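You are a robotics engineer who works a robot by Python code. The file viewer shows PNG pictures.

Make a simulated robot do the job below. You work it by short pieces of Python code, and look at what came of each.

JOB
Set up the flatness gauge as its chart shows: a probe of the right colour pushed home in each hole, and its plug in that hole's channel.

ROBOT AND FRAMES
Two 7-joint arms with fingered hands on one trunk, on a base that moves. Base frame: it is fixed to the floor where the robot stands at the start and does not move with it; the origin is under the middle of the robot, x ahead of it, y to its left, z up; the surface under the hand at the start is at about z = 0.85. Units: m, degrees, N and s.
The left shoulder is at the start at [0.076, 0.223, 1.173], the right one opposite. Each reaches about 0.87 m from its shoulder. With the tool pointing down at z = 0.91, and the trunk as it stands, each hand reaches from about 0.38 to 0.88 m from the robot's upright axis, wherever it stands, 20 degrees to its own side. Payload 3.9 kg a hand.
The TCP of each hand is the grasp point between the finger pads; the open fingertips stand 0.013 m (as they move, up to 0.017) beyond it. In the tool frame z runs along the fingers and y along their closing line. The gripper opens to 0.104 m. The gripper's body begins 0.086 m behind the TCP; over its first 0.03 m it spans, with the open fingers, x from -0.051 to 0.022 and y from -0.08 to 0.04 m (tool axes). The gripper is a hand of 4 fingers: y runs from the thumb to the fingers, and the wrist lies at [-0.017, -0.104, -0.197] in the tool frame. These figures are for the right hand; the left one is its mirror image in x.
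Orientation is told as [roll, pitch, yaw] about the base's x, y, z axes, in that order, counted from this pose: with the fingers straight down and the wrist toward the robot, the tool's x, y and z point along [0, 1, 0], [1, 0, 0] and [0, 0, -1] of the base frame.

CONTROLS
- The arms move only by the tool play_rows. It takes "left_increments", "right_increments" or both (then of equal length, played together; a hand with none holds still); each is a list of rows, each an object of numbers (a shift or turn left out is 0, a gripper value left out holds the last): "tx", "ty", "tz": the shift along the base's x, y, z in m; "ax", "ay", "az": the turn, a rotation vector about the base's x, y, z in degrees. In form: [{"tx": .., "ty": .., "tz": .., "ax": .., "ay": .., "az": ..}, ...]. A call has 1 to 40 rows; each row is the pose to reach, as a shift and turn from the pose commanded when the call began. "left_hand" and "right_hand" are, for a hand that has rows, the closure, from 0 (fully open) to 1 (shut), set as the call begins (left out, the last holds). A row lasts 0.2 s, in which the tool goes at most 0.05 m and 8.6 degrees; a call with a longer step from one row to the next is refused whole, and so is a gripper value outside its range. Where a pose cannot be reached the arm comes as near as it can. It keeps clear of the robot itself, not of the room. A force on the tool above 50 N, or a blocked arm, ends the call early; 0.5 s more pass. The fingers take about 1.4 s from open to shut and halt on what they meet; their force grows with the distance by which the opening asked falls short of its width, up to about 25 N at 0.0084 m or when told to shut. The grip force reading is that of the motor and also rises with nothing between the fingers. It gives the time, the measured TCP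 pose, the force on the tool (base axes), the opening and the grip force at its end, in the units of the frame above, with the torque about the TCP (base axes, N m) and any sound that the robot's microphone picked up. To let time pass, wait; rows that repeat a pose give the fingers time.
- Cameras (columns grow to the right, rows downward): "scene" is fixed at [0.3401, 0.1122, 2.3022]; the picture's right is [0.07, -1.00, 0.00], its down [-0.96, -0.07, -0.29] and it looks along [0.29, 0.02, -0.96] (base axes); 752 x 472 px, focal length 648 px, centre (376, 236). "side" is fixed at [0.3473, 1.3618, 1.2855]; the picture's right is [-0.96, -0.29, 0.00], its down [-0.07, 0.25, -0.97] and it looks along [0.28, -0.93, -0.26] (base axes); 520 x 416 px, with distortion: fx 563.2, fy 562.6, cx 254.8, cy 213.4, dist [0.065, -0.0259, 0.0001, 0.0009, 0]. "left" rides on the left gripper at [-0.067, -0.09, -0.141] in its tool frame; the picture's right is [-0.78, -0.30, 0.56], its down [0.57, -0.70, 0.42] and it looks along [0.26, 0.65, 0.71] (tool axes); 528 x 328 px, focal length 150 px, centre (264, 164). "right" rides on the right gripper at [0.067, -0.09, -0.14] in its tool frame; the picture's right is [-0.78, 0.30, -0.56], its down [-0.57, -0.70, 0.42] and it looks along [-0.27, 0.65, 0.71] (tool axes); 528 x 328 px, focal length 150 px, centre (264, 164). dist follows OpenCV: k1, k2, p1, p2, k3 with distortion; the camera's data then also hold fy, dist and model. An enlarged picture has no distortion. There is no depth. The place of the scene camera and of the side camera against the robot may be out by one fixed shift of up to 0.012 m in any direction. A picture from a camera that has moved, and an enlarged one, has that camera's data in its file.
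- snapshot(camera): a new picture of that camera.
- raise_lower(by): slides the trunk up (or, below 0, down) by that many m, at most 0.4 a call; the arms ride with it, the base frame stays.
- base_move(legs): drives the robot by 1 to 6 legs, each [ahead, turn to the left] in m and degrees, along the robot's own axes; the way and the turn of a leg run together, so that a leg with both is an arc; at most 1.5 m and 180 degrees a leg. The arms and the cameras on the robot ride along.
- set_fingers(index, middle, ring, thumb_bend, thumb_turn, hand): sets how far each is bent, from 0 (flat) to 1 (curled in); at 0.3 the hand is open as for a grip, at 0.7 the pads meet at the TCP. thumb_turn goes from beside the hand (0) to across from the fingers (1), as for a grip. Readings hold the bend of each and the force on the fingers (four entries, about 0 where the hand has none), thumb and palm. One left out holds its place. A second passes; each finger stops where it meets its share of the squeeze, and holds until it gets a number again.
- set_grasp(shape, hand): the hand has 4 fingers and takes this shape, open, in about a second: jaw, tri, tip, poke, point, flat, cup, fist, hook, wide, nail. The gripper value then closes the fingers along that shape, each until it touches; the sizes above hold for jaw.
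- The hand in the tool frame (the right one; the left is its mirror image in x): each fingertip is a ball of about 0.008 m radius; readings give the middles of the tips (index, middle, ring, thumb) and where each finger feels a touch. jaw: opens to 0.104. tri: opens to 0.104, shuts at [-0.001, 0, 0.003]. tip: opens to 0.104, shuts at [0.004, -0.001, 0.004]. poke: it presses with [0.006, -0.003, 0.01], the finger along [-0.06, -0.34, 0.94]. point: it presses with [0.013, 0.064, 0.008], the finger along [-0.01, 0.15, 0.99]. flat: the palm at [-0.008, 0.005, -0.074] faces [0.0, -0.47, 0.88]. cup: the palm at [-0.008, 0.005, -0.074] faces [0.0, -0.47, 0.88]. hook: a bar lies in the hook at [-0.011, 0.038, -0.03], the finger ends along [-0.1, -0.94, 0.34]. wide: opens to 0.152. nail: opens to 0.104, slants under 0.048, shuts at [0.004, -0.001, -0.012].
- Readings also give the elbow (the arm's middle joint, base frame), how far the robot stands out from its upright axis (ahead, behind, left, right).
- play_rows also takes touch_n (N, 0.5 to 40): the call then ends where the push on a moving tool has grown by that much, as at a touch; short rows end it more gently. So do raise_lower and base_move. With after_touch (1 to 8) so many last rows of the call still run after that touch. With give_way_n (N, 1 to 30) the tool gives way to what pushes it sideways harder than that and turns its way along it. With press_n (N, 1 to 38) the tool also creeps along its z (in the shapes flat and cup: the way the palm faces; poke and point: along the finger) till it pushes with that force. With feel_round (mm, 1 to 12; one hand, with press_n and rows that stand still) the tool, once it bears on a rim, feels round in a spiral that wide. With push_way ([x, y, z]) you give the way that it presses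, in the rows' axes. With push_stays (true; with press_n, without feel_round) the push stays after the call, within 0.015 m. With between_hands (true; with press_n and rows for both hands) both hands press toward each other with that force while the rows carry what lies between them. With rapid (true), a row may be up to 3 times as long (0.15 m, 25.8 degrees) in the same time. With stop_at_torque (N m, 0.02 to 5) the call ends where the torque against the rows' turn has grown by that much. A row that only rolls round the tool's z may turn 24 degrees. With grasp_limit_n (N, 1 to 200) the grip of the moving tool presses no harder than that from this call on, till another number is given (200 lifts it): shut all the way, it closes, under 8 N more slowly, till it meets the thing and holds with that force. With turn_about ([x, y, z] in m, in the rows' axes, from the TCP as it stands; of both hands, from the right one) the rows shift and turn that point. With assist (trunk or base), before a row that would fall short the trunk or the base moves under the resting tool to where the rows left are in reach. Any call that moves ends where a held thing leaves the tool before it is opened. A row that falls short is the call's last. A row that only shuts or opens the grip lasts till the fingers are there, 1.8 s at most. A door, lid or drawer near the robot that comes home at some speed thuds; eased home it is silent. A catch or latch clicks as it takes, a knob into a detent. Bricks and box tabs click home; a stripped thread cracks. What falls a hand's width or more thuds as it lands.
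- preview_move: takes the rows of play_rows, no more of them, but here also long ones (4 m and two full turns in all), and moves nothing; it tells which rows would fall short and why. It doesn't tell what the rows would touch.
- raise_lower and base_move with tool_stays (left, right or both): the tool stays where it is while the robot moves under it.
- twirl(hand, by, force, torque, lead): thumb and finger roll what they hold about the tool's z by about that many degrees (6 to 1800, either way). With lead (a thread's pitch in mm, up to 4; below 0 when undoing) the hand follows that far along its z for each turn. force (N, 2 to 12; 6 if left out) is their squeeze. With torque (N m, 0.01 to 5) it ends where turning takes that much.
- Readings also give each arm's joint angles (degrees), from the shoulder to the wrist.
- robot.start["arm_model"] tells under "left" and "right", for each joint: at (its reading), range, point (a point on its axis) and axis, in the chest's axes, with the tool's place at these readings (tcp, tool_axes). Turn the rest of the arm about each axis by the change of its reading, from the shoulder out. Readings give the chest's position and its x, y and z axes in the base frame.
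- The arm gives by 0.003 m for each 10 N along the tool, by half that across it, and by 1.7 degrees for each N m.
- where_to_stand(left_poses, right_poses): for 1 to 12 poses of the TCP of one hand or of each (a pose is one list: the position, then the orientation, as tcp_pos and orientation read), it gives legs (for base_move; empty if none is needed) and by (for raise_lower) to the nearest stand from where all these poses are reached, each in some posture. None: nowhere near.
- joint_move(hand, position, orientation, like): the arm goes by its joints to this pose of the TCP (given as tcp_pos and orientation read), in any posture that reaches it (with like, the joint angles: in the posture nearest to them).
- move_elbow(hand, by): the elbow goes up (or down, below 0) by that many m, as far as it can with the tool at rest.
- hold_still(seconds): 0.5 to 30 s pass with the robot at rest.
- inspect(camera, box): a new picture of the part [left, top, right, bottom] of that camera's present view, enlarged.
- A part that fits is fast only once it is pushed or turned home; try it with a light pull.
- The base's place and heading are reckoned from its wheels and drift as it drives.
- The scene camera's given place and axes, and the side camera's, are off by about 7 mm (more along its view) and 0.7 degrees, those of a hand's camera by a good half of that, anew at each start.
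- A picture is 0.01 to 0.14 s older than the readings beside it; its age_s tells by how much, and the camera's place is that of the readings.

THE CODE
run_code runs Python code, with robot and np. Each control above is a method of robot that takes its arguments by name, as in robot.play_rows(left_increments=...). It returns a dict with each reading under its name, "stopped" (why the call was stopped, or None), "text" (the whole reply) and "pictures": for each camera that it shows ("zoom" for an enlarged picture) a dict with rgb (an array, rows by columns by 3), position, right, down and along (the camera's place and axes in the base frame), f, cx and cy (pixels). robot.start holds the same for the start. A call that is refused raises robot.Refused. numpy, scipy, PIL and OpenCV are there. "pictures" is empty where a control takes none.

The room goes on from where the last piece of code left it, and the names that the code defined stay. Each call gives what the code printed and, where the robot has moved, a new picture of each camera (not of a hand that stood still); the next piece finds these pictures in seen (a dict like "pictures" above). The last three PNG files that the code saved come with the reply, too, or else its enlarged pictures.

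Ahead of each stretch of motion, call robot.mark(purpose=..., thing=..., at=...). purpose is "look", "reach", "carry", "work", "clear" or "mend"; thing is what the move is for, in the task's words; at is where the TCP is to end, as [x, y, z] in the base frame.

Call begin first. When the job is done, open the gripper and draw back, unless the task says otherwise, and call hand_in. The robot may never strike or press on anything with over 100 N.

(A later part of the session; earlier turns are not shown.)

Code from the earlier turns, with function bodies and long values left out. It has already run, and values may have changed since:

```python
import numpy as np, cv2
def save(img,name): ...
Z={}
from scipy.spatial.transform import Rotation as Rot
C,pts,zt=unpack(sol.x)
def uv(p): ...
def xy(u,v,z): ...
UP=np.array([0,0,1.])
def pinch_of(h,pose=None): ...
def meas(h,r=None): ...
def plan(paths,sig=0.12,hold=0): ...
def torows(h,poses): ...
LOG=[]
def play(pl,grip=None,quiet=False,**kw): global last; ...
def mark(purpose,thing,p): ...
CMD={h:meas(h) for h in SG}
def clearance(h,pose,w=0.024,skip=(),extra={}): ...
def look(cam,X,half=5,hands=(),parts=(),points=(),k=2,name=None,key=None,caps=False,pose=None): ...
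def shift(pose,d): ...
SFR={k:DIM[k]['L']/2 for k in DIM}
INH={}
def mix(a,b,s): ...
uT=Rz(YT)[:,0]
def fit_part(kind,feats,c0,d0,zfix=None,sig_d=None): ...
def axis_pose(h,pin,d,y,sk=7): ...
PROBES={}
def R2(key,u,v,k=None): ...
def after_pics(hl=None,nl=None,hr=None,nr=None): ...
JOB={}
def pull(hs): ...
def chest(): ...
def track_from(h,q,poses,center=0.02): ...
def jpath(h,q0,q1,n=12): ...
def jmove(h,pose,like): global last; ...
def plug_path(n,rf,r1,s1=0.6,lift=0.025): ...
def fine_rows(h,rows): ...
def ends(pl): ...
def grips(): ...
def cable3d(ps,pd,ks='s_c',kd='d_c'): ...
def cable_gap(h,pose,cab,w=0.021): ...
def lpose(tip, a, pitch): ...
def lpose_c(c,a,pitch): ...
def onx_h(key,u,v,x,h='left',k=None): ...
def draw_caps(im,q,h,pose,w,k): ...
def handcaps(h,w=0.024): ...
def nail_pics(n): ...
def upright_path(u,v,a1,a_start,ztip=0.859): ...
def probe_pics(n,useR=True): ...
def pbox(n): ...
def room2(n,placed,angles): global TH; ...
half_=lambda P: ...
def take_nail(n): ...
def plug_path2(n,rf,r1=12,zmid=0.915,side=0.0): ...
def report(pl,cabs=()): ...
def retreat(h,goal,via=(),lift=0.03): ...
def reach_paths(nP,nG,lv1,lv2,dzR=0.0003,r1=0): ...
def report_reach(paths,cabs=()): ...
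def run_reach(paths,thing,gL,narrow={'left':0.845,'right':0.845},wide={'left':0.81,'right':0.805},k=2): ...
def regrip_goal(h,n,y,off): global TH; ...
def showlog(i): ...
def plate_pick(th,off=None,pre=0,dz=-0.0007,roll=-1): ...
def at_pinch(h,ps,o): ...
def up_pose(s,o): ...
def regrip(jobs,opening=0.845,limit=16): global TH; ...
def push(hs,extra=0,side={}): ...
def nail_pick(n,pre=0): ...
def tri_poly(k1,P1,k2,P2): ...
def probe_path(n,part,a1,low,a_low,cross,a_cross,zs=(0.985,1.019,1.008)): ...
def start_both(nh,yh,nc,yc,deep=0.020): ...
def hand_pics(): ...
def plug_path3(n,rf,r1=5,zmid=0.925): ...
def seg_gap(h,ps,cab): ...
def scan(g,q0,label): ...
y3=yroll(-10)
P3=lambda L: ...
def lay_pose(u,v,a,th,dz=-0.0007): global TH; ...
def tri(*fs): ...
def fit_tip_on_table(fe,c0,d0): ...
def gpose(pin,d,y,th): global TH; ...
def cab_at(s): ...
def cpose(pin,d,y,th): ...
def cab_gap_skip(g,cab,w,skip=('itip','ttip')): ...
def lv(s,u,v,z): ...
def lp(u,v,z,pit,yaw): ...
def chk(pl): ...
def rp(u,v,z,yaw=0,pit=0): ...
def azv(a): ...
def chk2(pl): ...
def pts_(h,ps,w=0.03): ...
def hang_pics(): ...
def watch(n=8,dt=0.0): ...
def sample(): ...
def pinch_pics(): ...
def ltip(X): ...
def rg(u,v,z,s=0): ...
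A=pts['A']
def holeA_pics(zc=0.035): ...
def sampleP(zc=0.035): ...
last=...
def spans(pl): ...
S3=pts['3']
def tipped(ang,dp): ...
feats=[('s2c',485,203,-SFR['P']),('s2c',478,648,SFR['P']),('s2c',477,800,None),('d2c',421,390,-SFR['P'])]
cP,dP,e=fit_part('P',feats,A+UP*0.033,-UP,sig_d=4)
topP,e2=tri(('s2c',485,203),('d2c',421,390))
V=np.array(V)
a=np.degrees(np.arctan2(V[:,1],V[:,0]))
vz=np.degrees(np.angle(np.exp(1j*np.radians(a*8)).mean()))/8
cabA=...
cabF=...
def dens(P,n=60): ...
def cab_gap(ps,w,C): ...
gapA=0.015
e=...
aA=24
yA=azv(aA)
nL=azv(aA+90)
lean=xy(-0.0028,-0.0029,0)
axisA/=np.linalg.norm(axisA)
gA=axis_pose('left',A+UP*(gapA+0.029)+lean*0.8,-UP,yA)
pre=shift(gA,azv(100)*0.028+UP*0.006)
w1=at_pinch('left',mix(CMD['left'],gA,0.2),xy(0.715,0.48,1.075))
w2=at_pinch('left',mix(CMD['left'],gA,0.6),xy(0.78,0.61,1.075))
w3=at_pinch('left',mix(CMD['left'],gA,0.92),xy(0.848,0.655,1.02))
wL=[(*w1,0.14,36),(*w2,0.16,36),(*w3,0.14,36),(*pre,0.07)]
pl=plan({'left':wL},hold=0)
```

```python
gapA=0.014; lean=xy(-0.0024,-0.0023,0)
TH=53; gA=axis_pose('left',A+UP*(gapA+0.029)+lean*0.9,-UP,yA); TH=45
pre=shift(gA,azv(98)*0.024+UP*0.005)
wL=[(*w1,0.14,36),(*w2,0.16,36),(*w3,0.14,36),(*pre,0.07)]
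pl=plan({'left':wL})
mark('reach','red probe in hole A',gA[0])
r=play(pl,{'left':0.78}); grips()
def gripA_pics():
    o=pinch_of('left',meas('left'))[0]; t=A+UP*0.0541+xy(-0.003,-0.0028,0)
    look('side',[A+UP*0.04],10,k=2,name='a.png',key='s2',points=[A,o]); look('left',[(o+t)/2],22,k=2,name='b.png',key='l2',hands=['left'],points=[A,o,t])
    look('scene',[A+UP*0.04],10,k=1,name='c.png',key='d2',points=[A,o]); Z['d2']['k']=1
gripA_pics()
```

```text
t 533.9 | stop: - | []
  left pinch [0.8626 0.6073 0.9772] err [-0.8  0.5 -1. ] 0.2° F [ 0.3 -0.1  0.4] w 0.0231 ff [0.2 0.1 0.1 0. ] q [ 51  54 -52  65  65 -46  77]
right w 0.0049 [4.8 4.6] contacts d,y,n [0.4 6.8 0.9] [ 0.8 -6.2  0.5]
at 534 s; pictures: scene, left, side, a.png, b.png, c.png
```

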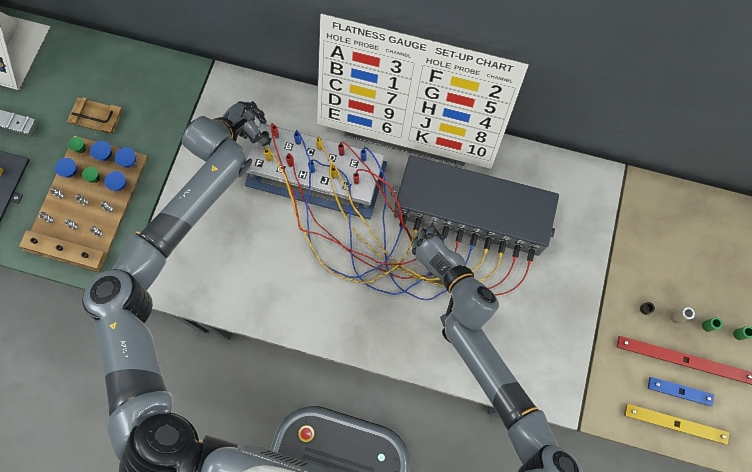

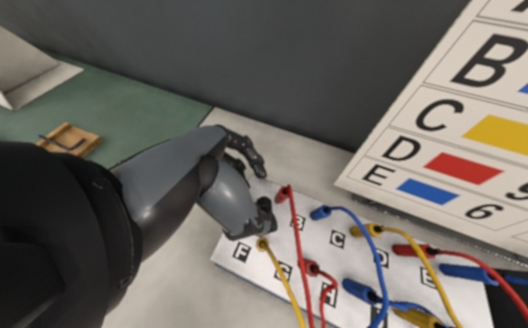

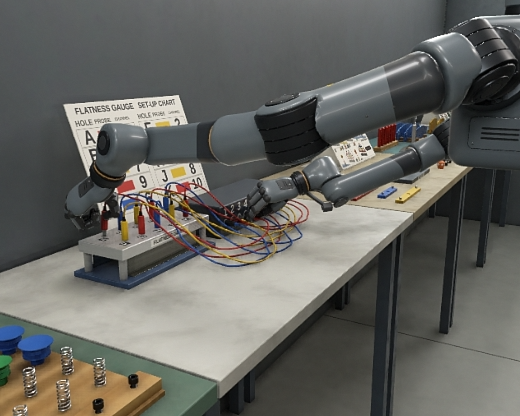

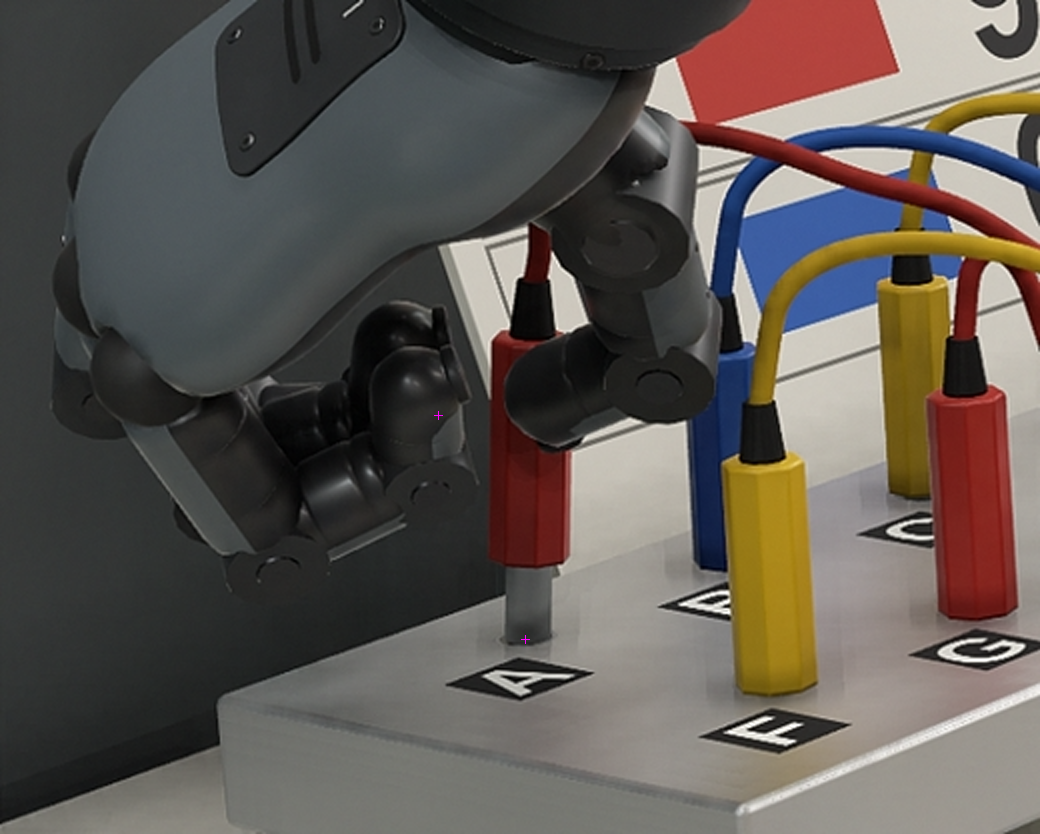

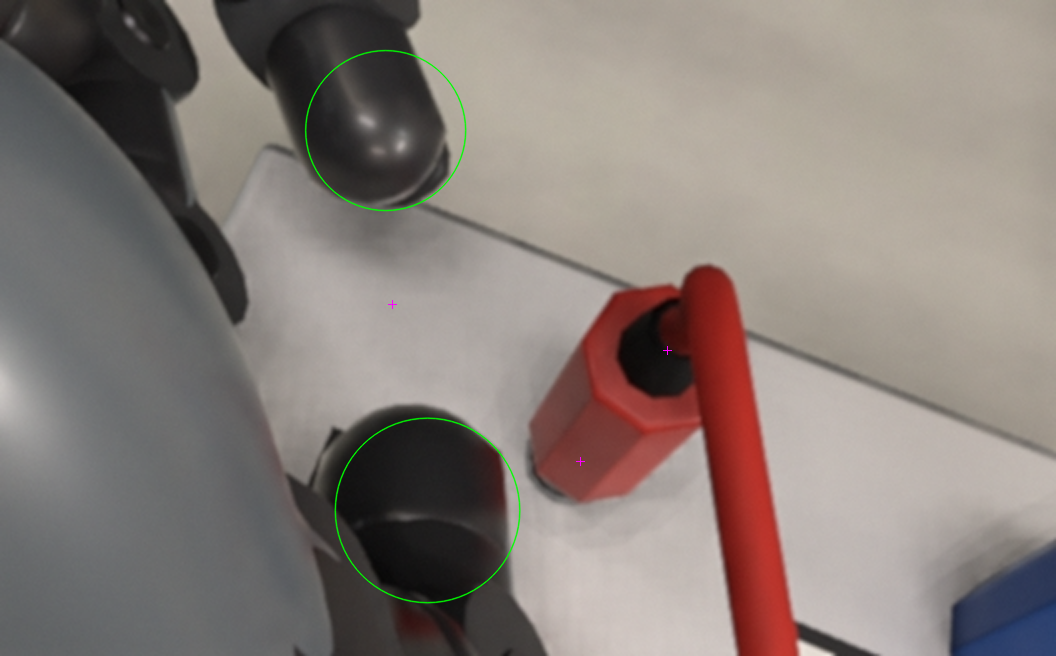

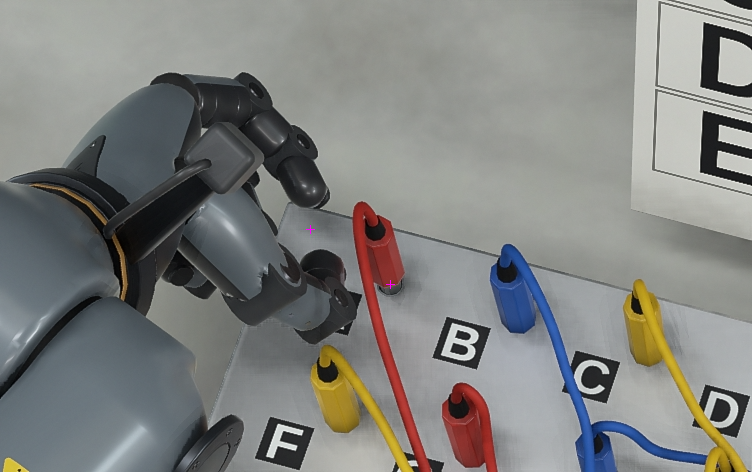

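```python
gA2=shift(gA,UP*0.0005)
pl={'left':[mix(CMD['left'],gA2,s) for s in (0.15,0.45,0.75,0.93,1,1)]}
r=play(pl); gripA_pics()
```

```text
t 535.2 | stop: - | []
  left pinch [0.8661 0.5824 0.9739] err [-0.7 -0.6  0.2] 0.2° F [ 0.8 -0.2  0. ] w 0.0231 ff [0.  0.1 0.  0. ] q [ 51  52 -53  65  62 -46  80]
at 535 s; pictures: scene, left, side, a.png, b.png, c.png
```

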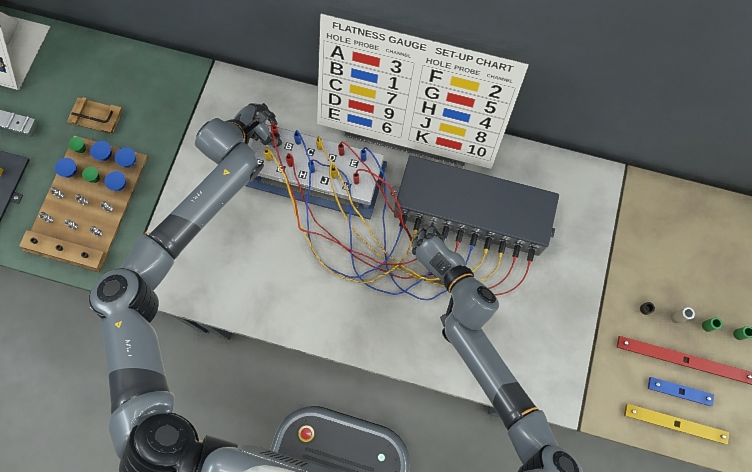

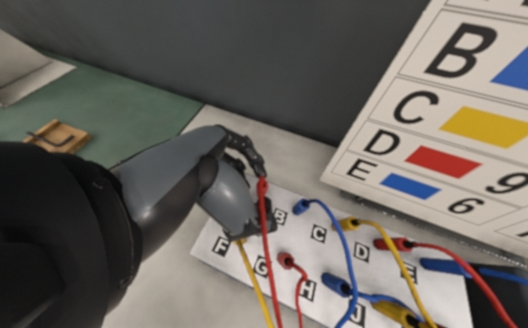

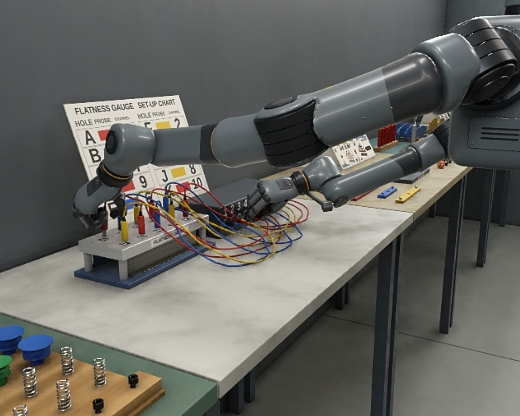

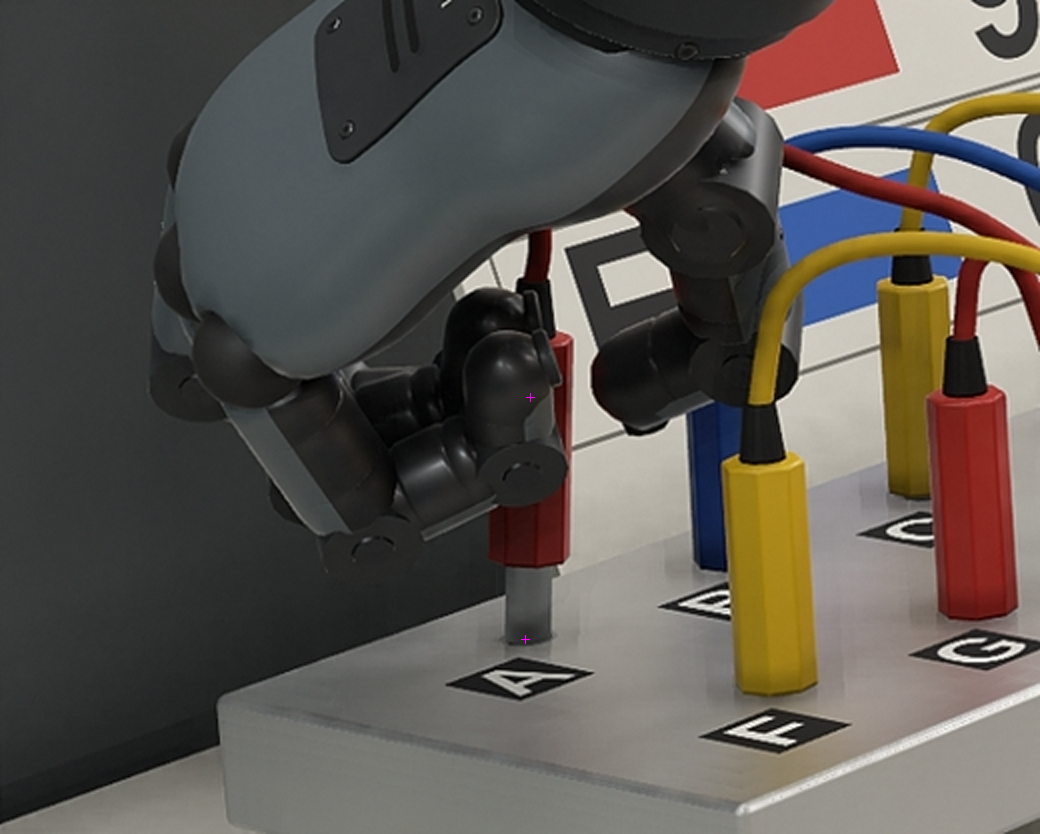

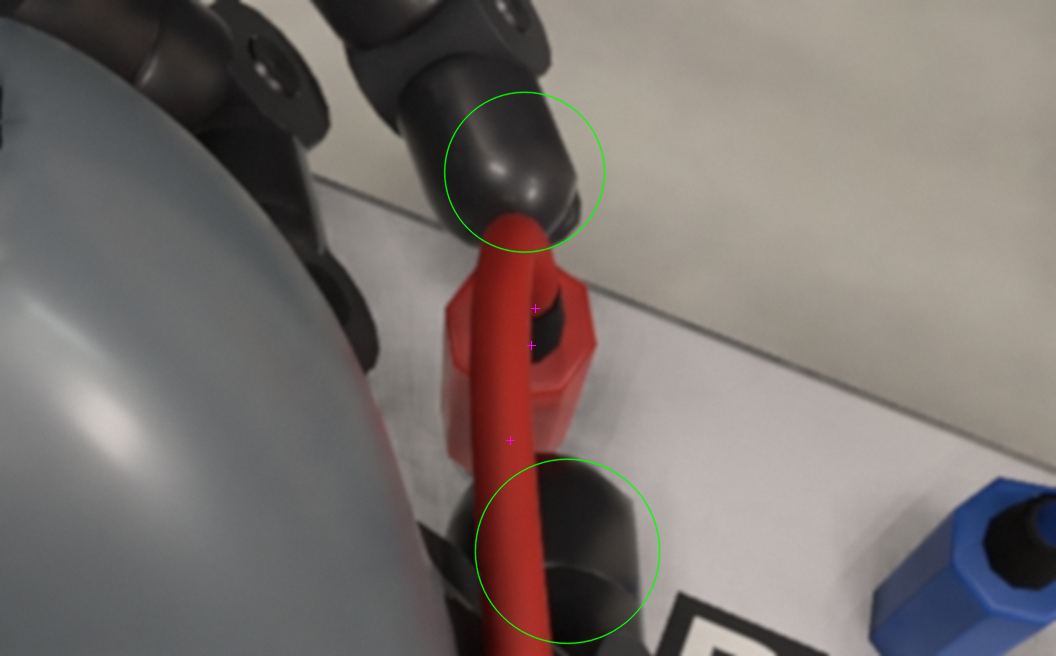

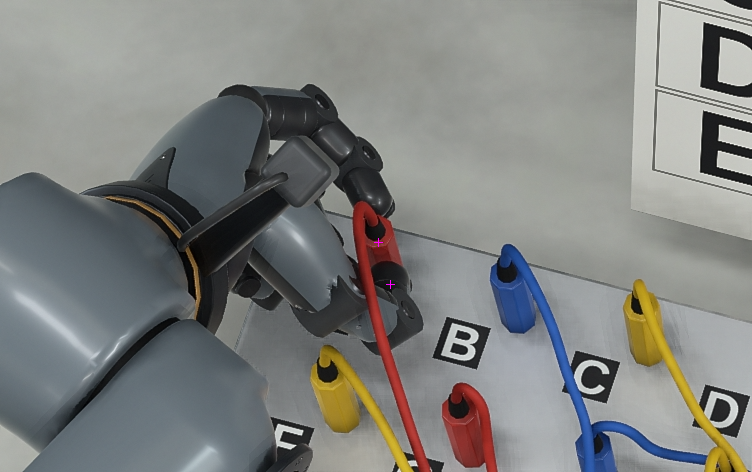

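```python
g3r,d3,gap3=regrip_goal('right','3',y3,np.zeros(3))
print('right: goal-pinch',np.round(uv(pinch_of('right',g3r)[0]-pinch_of('right')[0])*1000,1),'turn',np.round(np.degrees(Rot.from_matrix(g3r[1]@CMD['right'][1].T).as_rotvec()),1),'gap',gap3)
g=shift(CMD['left'],nL*0.0005)
mark('work','red probe in hole A',g[0]-UP*0.014)
r=play({'left':[g,g]},{'left':1.0},grasp_limit_n=7); grips(); gripA_pics()
```

```text
right: goal-pinch [ 0.  -0.9  1.6] turn [-0.8 -2.2 -3.7] gap 0.017500000000000026
t 536.7 | stop: - | []
  left pinch [0.8657 0.5827 0.9742] err [-0.9 -0.7  0.5] 0.2° F [1.8 1.1 1.2] w 0.0113 ff [7.2 0.  0.1 5.3] q [ 51  52 -52  66  61 -46  80]
left w 0.0113 [7.2 5.3] contacts d,y,n [7.3 7.5 3.2] [-1.8 -9.6  0.7]
right w 0.0035 [4.7 4.5] contacts d,y,n [0.9 7.8 1. ] [ 0.2 -6.2  2. ]
at 537 s; pictures: scene, left, side, a.png, b.png, c.png
```

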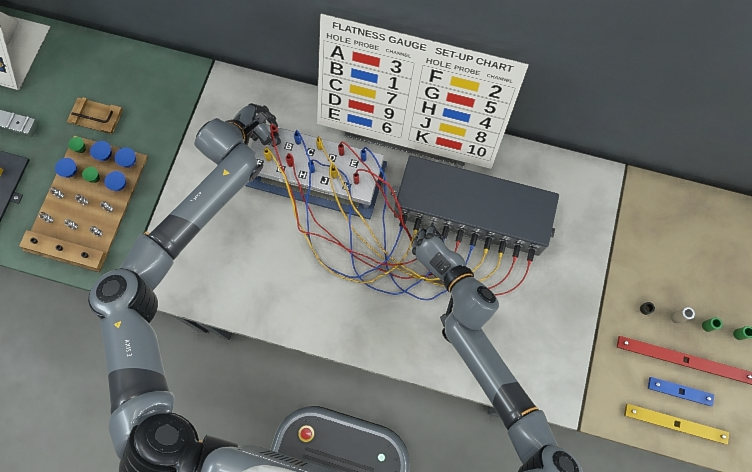

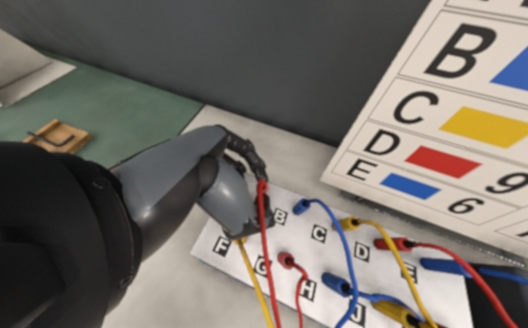

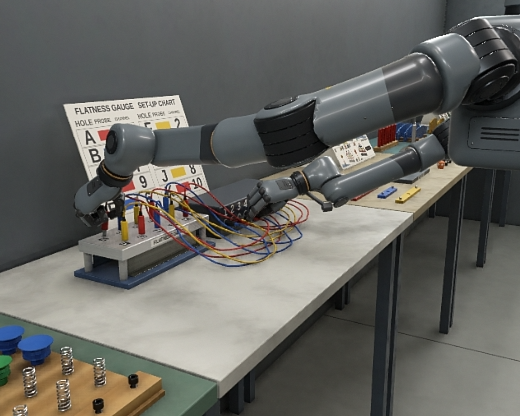

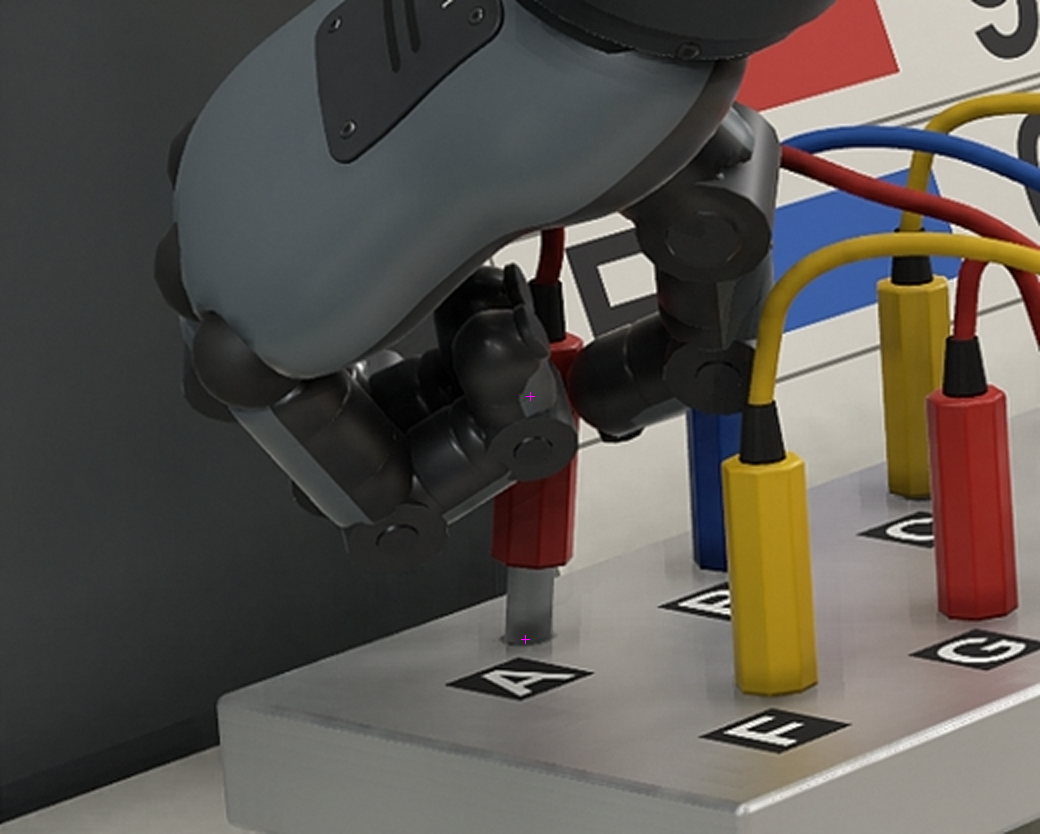

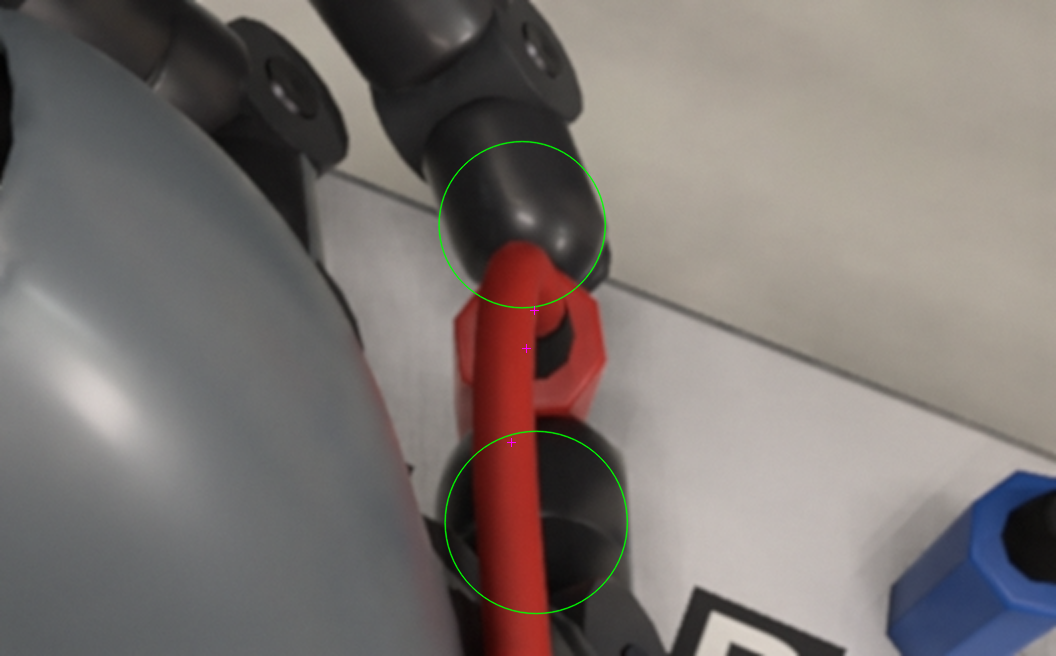

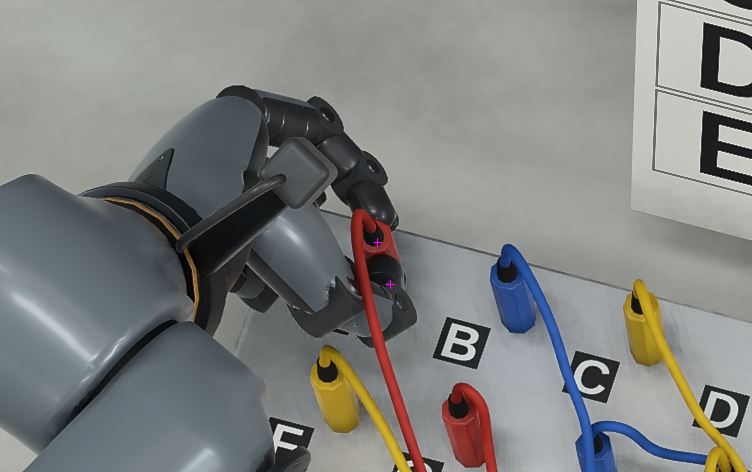

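```python
JOB['right']=dict(n='3',d=d3,gap=gap3,kind='G'); INH.pop('right')
o0=pinch_of('right')[0]; o1=pinch_of('right',g3r)[0]; rowsR=[CMD['right']]*2
for s in (0.5,1):
    ps=mix(CMD['right'],g3r,s); rowsR.append(shift(ps,o0+(o1-o0)*s-pinch_of('right',ps)[0]))
sh=xy(0.0036,0.0028,0)
rowsL=[shift(CMD['left'],sh*s-UP*0.001*s) for s in (0.3,0.6,0.9,1)]
r=play({'left':rowsL,'right':rowsR},{'right':0.845})
if not r['stopped']:
    r=play({'right':[CMD['right']]*2},{'right':1.0},grasp_limit_n=7)
grips(); gripA_pics()
a=cv2.imread('c.png')[...,::-1]
b=look('right',[pinch_of('right')[0]],15,hands=['right'],points=[S3],k=1)
save(np.vstack([a,cv2.copyMakeBorder(b,0,0,0,a.shape[1]-b.shape[1],cv2.BORDER_CONSTANT)]),'c.png')
```

```text
t 538.0 | stop: - | []
  left pinch [0.8679 0.5864 0.9732] err [-2.3  0.1  0.5] 0.2° F [-0.4  0.1  0.5] w 0.0106 ff [5.3 0.  0.  4.9] q [ 51  51 -52  64  62 -46  79]
  right pinch [0.7399 0.1874 0.8891] err [ 0.4 -0.3 -0.5] 0.3° F [0.8 0.1 0.1] w 0.0184 ff [0.1 0.1 0.  0. ] q [ 23  39 -51  89  -1  -5   6]
t 539.3 | stop: - | []
  right pinch [0.7399 0.1877 0.8892] err [ 0.4 -0.  -0.4] 0.2° F [0.1 0.7 0.2] w 0.0099 ff [5.8 0.  0.  5.4] q [ 23  39 -51  89  -1  -5   6]
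left w 0.0106 [5.  4.9] contacts d,y,n [4.8 6.5 1.8] [-2.2 -8.6 -0.8]
right w 0.0099 [5.8 5.4] contacts d,y,n [ 0.6  6.5 -0.7] [-0.7 -8.   0.2]
at 539 s; pictures: scene, right, left, side, a.png, b.png, c.png
```

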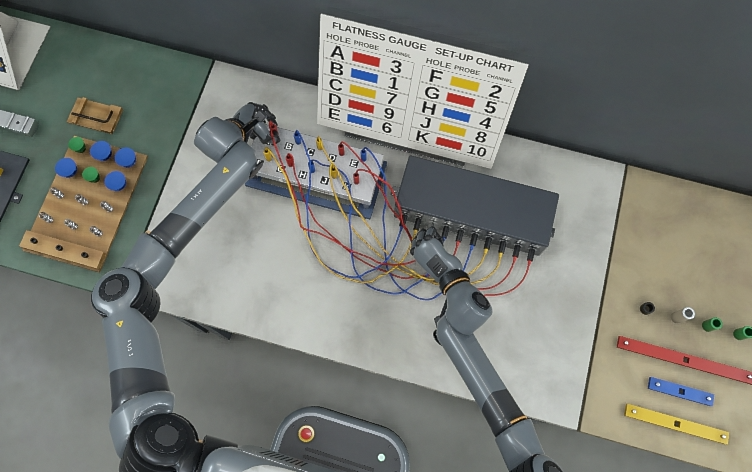

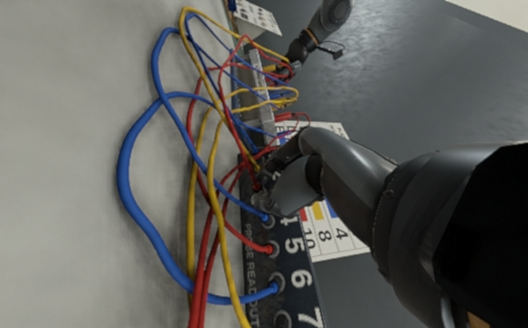

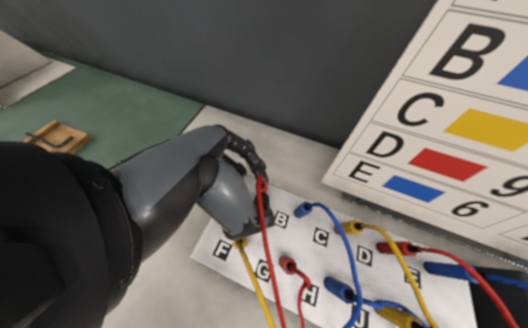

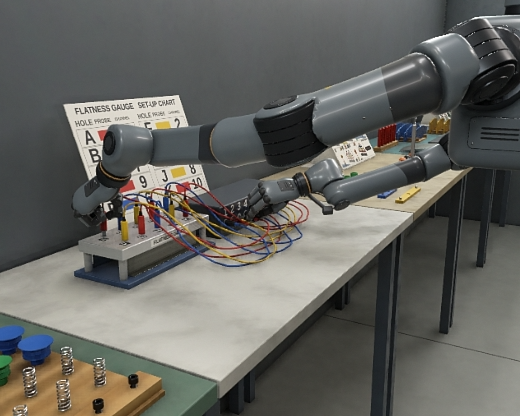

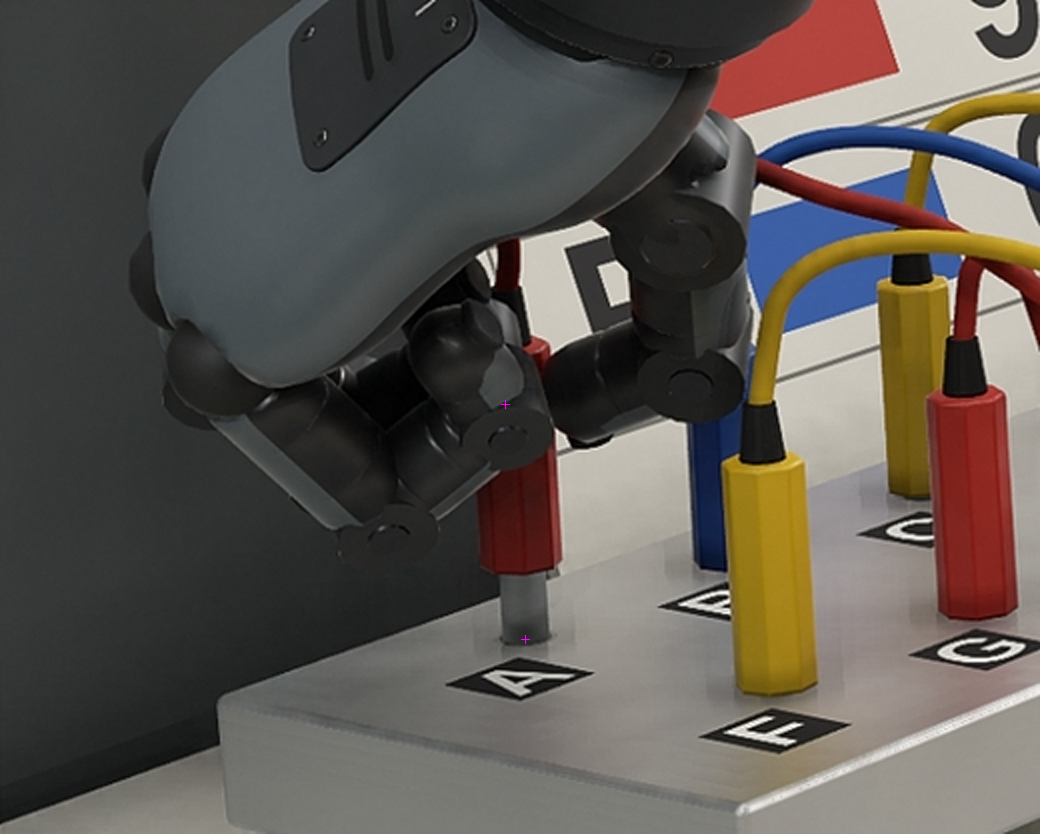

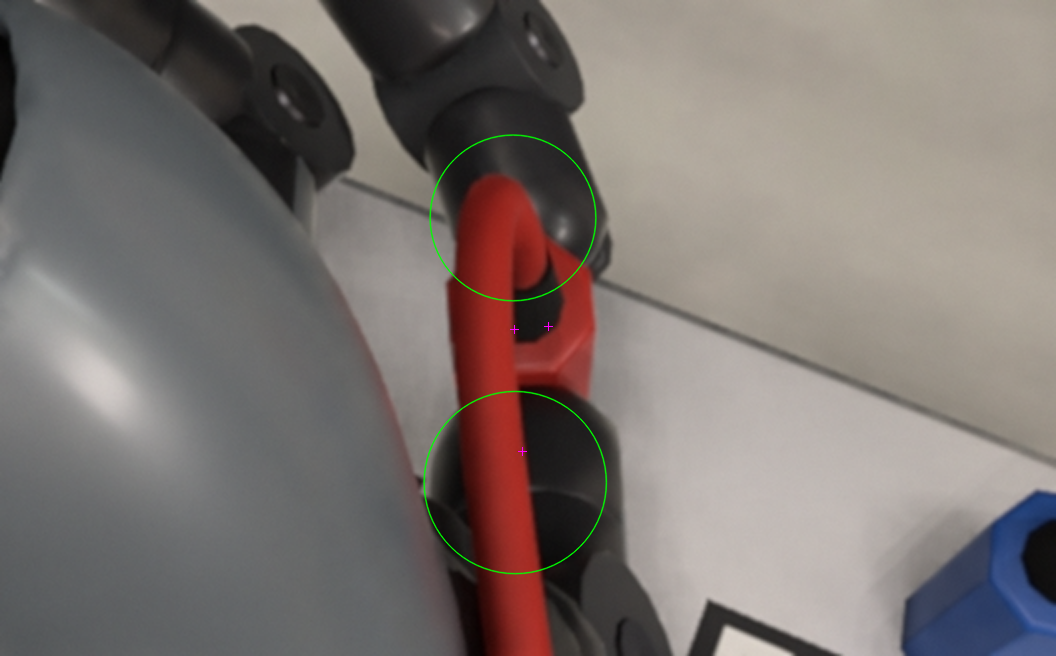

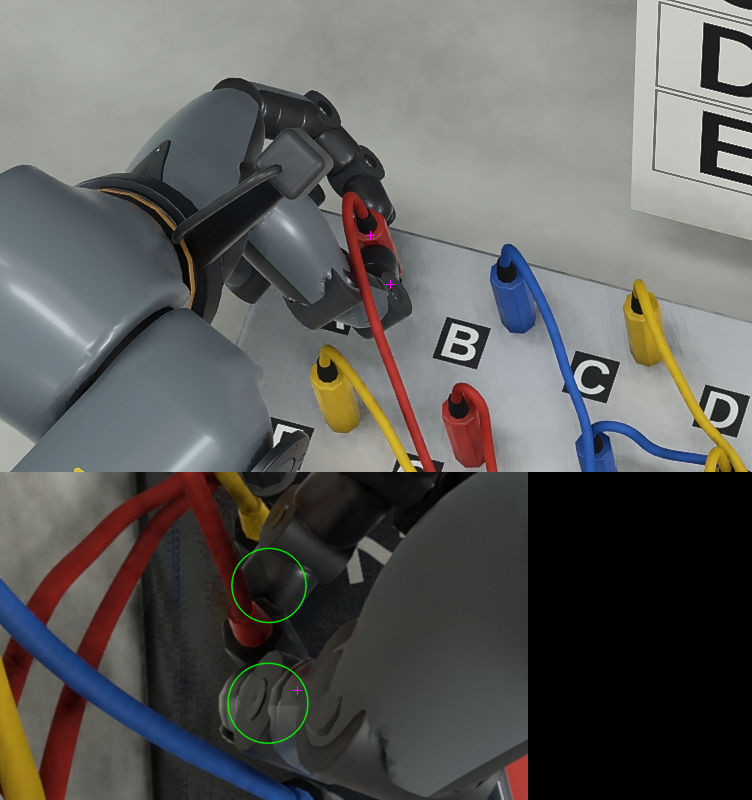

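```python
JOB['left']=dict(n='A',d=-UP,gap=0.013,kind='P')
mark('work','red probe home in hole A and red plug home in channel 3',CMD['left'][0]-UP*0.013)
r=push(['left','right'],extra={'left':0.0015,'right':0},side={'right':-UP*0.0}); grips(); print([l for l in r['text'].split('\n') if 'heard' in l or 'stopped' in l])
after_pics('left','A','right','3')
```

```text
t 541.9 | stop: - | ['heard: snap, snap']
  left pinch [0.8709 0.5847 0.9584] err [ 0.9 -1.6  7.7] 0.8° F [ 4.5  0.4 10.1] w 0.0083 ff [19.6  0.1  0.  15.1] q [ 52  50 -55  61  63 -43  78]
  right pinch [0.7599 0.1889 0.8903] err [-7.1  1.1  0.7] 0.3° F [-13.    0.1   0.4] w 0.0092 ff [16.5  0.1  0.  17.2] q [ 27  38 -53  83   1  -3   6]
left w 0.0083 [19.6 15.1] contacts d,y,n [4.6 6.2 1.8] [-0.9 -7.9 -2.3]
right w 0.0092 [16.5 17.2] contacts d,y,n [-0.4  5.9 -0.8] [-0.5 -8.5  1.7]
['heard: snap, snap']
at 542 s; pictures: scene, right, left, side, a.png
```

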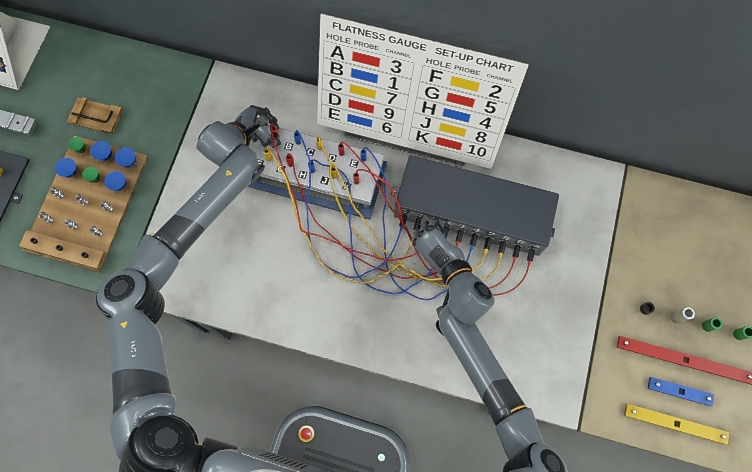

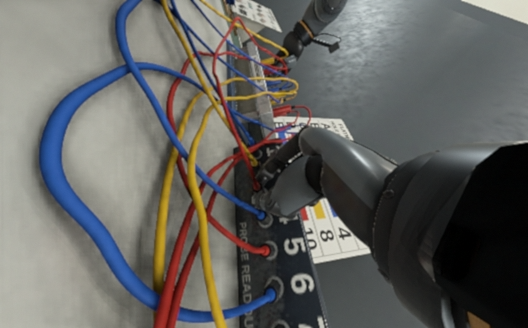

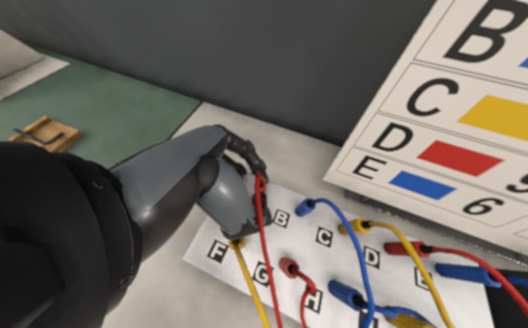

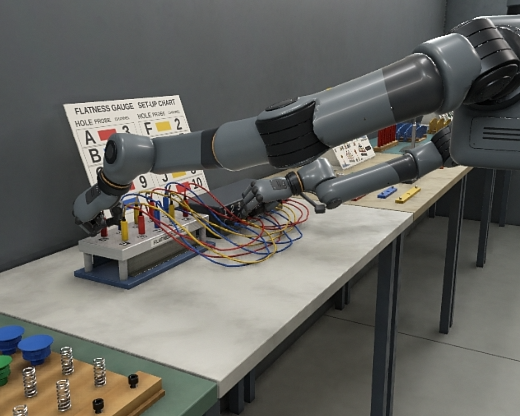

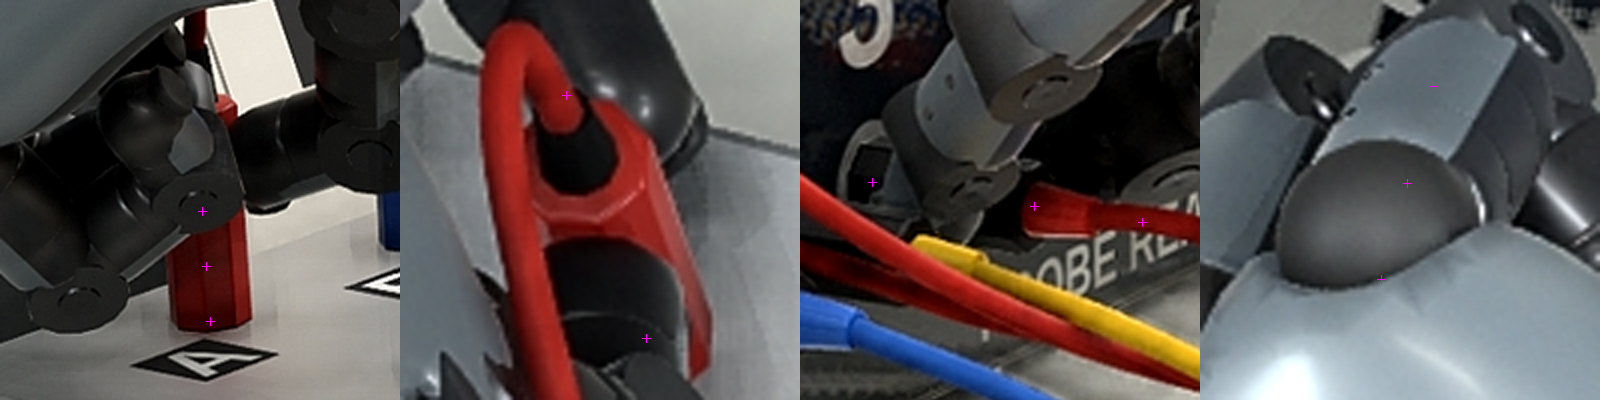

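```python
r=pull(['left','right']); grips(); print([l for l in r['text'].split('\n') if 'heard' in l or 'stopped' in l])
after_pics('left','A','right','3')
```

```text
t 542.9 | stop: - | []
  left pinch [0.8713 0.5855 0.9597] err [ 1.1 -0.8 -6. ] 0.3° F [ 1.  -2.2 -0.4] w 0.0063 ff [13.1  0.   0.  13. ] q [ 52  51 -54  63  63 -44  79]
  right pinch [0.7597 0.1887 0.8894] err [ 3.9  1.  -0.2] 0.3° F [3.5 1.  1. ] w 0.008 ff [15.3  0.1  0.1 13.5] q [ 26  38 -52  85   0  -4   6]
left w 0.0063 [13.1 13. ] contacts d,y,n [5.5 6.  2.1] [-0.3 -7.7 -1.5]
right w 0.008 [15.3 13.5] contacts d,y,n [-1.   7.1  0.1] [-0.  -6.8  1.6]
[]
at 543 s; pictures: scene, side, a.png
```

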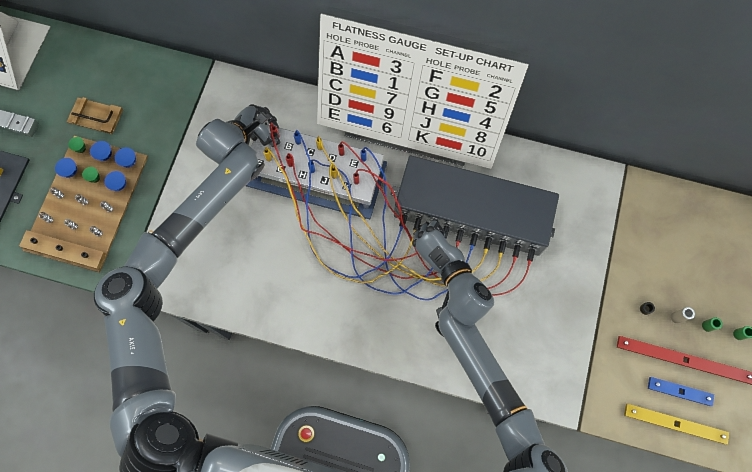

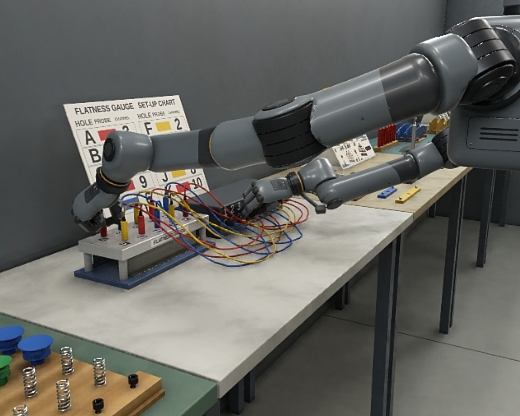

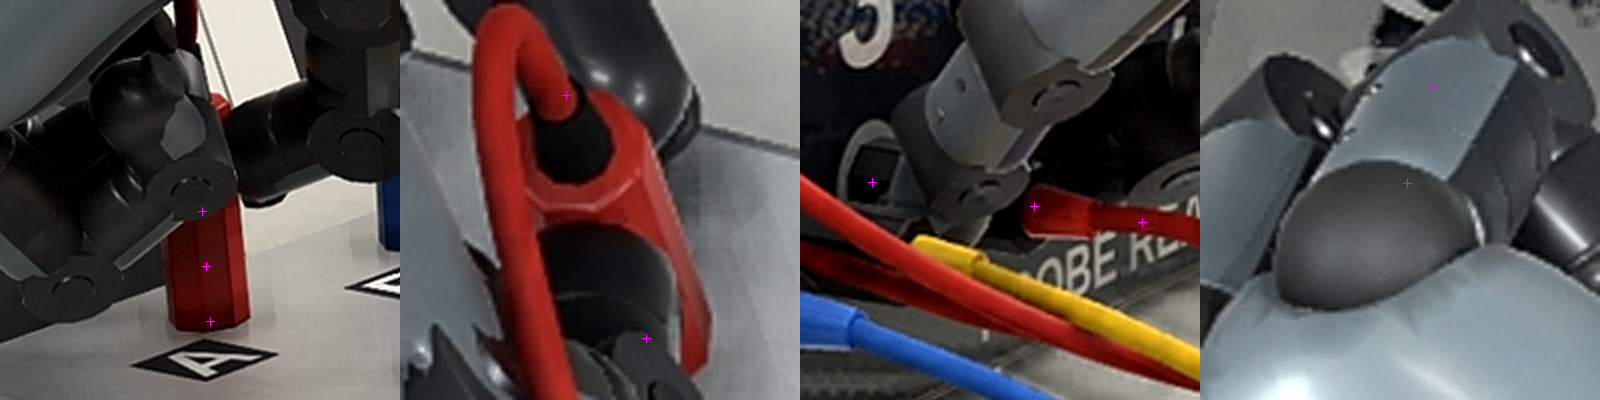

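```python
idx=[i for i,l in enumerate(LOG) if 'snap' in l[1]['text']]
for i in idx:
    for j in (i,i+1):
        if j<len(LOG):
            c,r_=LOG[j]; print(j,r_['time_s'],'L F',r_['left_wrist_force'],'dz',round((r_['left_tcp_pos'][2]-c['left'][0][2])*1000,1),'R Fu',round(float(np.array(r_['right_wrist_force'])@uT),1),[l for l in r_['text'].split('\n') if 'heard' in l or 'mean' in l])
print(last['text'])
```

```text
16 51.8 L F [-0.4, -0.1, -0.2] dz 0.0 R Fu -14.5 ['left_mean force: [-0.34, 0.03, 0.08]', 'right_mean force: [-11.15, 2.82, 0.58]', 'heard: snap']
17 52.5 L F [-0.1, 0.1, 0.1] dz -0.4 R Fu -9.8 []
27 73.5 L F [0.2, -1.7, 9.5] dz 4.6 R Fu 0.5 ['left_mean force: [-0.88, -1.06, 9.61]', 'right_mean force: [0.18, 0.19, 0.27]', 'heard: snap']
28 74.9 L F [-0.4, -1.4, 0.7] dz -1.0 R Fu 0.4 []
38 101.7 L F [1.9, -0.4, 6.5] dz 6.3 R Fu -13.4 ['left_mean force: [2.29, -0.54, 7.34]', 'right_mean force: [-13.65, 1.74, 1.18]', 'heard: snap, snap']
39 102.6 L F [-2.5, -0.8, 0.1] dz -3.6 R Fu 7.6 []
46 127.9 L F [0.4, 0.8, -0.2] dz -0.2 R Fu -1.3 ['left_mean force: [0.31, -0.15, -0.05]', 'right_mean force: [-1.12, -1.48, 9.44]', 'heard: snap']
47 129.1 L F [-0.5, 0.2, 0.3] dz -2.2 R Fu -3.3 []
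60 170.2 L F [1.4, 0.4, 9.3] dz 7.0 R Fu -8.8 ['left_mean force: [1.95, 0.11, 9.56]', 'right_mean force: [-9.33, 2.82, -0.04]', 'heard: snap, snap']
61 171.4 L F [-2.1, -0.3, -1.7] dz -3.6 R Fu 4.4 []
69 193.5 L F [0.6, -0.2, 0.5] dz 1.2 R Fu -11.3 ['left_mean force: [-0.09, -0.22, 0.21]', 'right_mean force: [-11.2, 2.68, 1.05]', 'heard: snap']
70 194.6 L F [-0.4, 0.8, 1.0] dz -0.2 R Fu 4.9 []
80 219.5 L F [0.8, 0.1, -0.2] dz 2.0 R Fu -13.7 ['left_mean force: [0.17, 0.34, -0.19]', 'right_mean force: [-14.23, 1.75, 1.83]', 'heard: snap']
81 220.6 L F [0.7, 0.5, -0.6] dz -0.6 R Fu 5.4 []
93 259.0 L F [3.9, 1.3, 10.2] dz 6.1 R Fu 0.1 ['left_mean force: [3.49, 0.93, 10.02]', 'right_mean force: [-0.25, 0.33, -0.08]', 'heard: snap']
94 260.0 L F [0.5, 2.3, -0.7] dz -4.3 R Fu -0.6 []
101 283.9 L F [0.4, 4.1, 8.6] dz 7.5 R Fu -11.9 ['left_mean force: [0.12, 3.61, 8.58]', 'right_mean force: [-11.21, 0.89, 0.16]', 'heard: snap']
102 285.2 L F [-2.2, 3.4, 14.9] dz 8.5 R Fu 6.5 ['heard: snap']
102 285.2 L F [-2.2, 3.4, 14.9] dz 8.5 R Fu 6.5 ['heard: snap']
103 286.1 L F [-2.8, 2.3, 0.0] dz -5.6 R Fu 2.8 []
120 333.7 L F [5.5, -0.2, 8.7] dz 8.2 R Fu -12.6 ['left_mean force: [4.8, -0.63, 8.98]', 'right_mean force: [-11.86, 2.31, 0.22]', 'heard: snap, snap']
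121 334.7 L F [1.5, -0.1, -0.2] dz -4.0 R Fu 4.2 []
129 360.6 L F [4.0, -0.2, 10.1] dz 8.0 R Fu -12.8 ['left_mean force: [4.22, 0.05, 9.61]', 'right_mean force: [-13.03, 1.82, -0.25]', 'heard: snap, snap']
130 361.6 L F [2.0, 0.7, -0.5] dz -3.2 R Fu 2.6 []
140 391.9 L F [3.4, -3.3, 8.5] dz 6.6 R Fu -12.7 ['left_mean force: [4.05, -2.45, 7.7]', 'right_mean force: [-12.0, 4.15, 1.26]', 'heard: snap, snap']
141 392.8 L F [0.9, -0.8, -2.2] dz -6.2 R Fu 1.8 []
175 541.9 L F [4.5, -0.6, 10.1] dz 7.7 R Fu -13.0 ['left_mean force: [4.5, -1.47, 9.73]', 'right_mean force: [-11.44, 3.4, 0.64]', 'heard: snap, snap']
176 542.9 L F [0.5, -2.4, -0.4] dz -6.0 R Fu 3.5 []
time_s: 542.9
left_tcp_pos: [0.9778, 0.3746, 0.9474]
left_orientation: [-32.8, 14.8, 26.6]
left_wrist_force: [0.5, -2.4, -0.4]
left_wrist_torque: [0.0, -0.03, 0.03]
left_grip_width: 0.0063
left_finger_force: 16.5
left_shape: nail
left_bend: [0.74, 1.0, 1.0, 0.5, 1.0]
left_finger forces: [13.1, 0.0, 0.0, 0.0, 13.0, 0.0]
left_fingertips: [[-0.0085, 0.0101, -0.0108], [0.0106, -0.0026, -0.057], [0.0297, -0.0039, -0.064], [0.0015, -0.0134, -0.0143]]
left_touch: [[-0.0036, 0.0059, -0.0067], -, -, [-0.001, -0.0073, -0.0139]]
left_joint angles: [51.7, 50.6, -54.2, 62.7, 62.6, -44.3, 79.1]
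left_elbow: [0.5346, 0.5568, 1.1834]
right_tcp_pos: [0.782, 0.0149, 0.8947]
right_orientation: [-42.0, -22.8, 60.4]
right_wrist_force: [3.6, 0.2, 1.0]
right_wrist_torque: [0.04, -0.02, -0.04]
right_grip_width: 0.008
right_finger_force: 15.7
right_shape: tip
right_bend: [0.68, 1.0, 1.0, 0.66, 1.0]
right_finger forces: [15.3, 0.1, 0.1, 0.1, 13.5, 0.0]
right_fingertips: [[0.0087, 0.01, 0.0043], [-0.0109, -0.0022, -0.0573], [-0.0304, -0.0053, -0.0639], [-0.0011, -0.0127, 0.0022]]
right_touch: [[0.0063, 0.0062, 0.0035], -, -, [0.001, -0.0067, 0.0025]]
right_joint angles: [26.1, 38.5, -52.5, 85.1, 0.3, -3.9, 5.8]
right_elbow: [0.274, -0.1684, 1.0671]
left joints allow a turn about the tool's z of: [30.0, -40.0]
right joints allow a turn about the tool's z of: [40.0, -290.0]
trunk travel left (down, up): [-0.727, 0.213]
robot x, y, heading: [0.1541, 0.2456, -13.6]
stands out: [0.817, 0.237, 0.467, 0.452]
chest position: [0.1532, 0.2437, 1.2734]
chest axes: [[0.9712, -0.2384, -0.0016], [0.2384, 0.9712, -0.0004], [0.0016, 0.0, 1.0]]
at 543 s; pictures: none, as the robot has not moved
```

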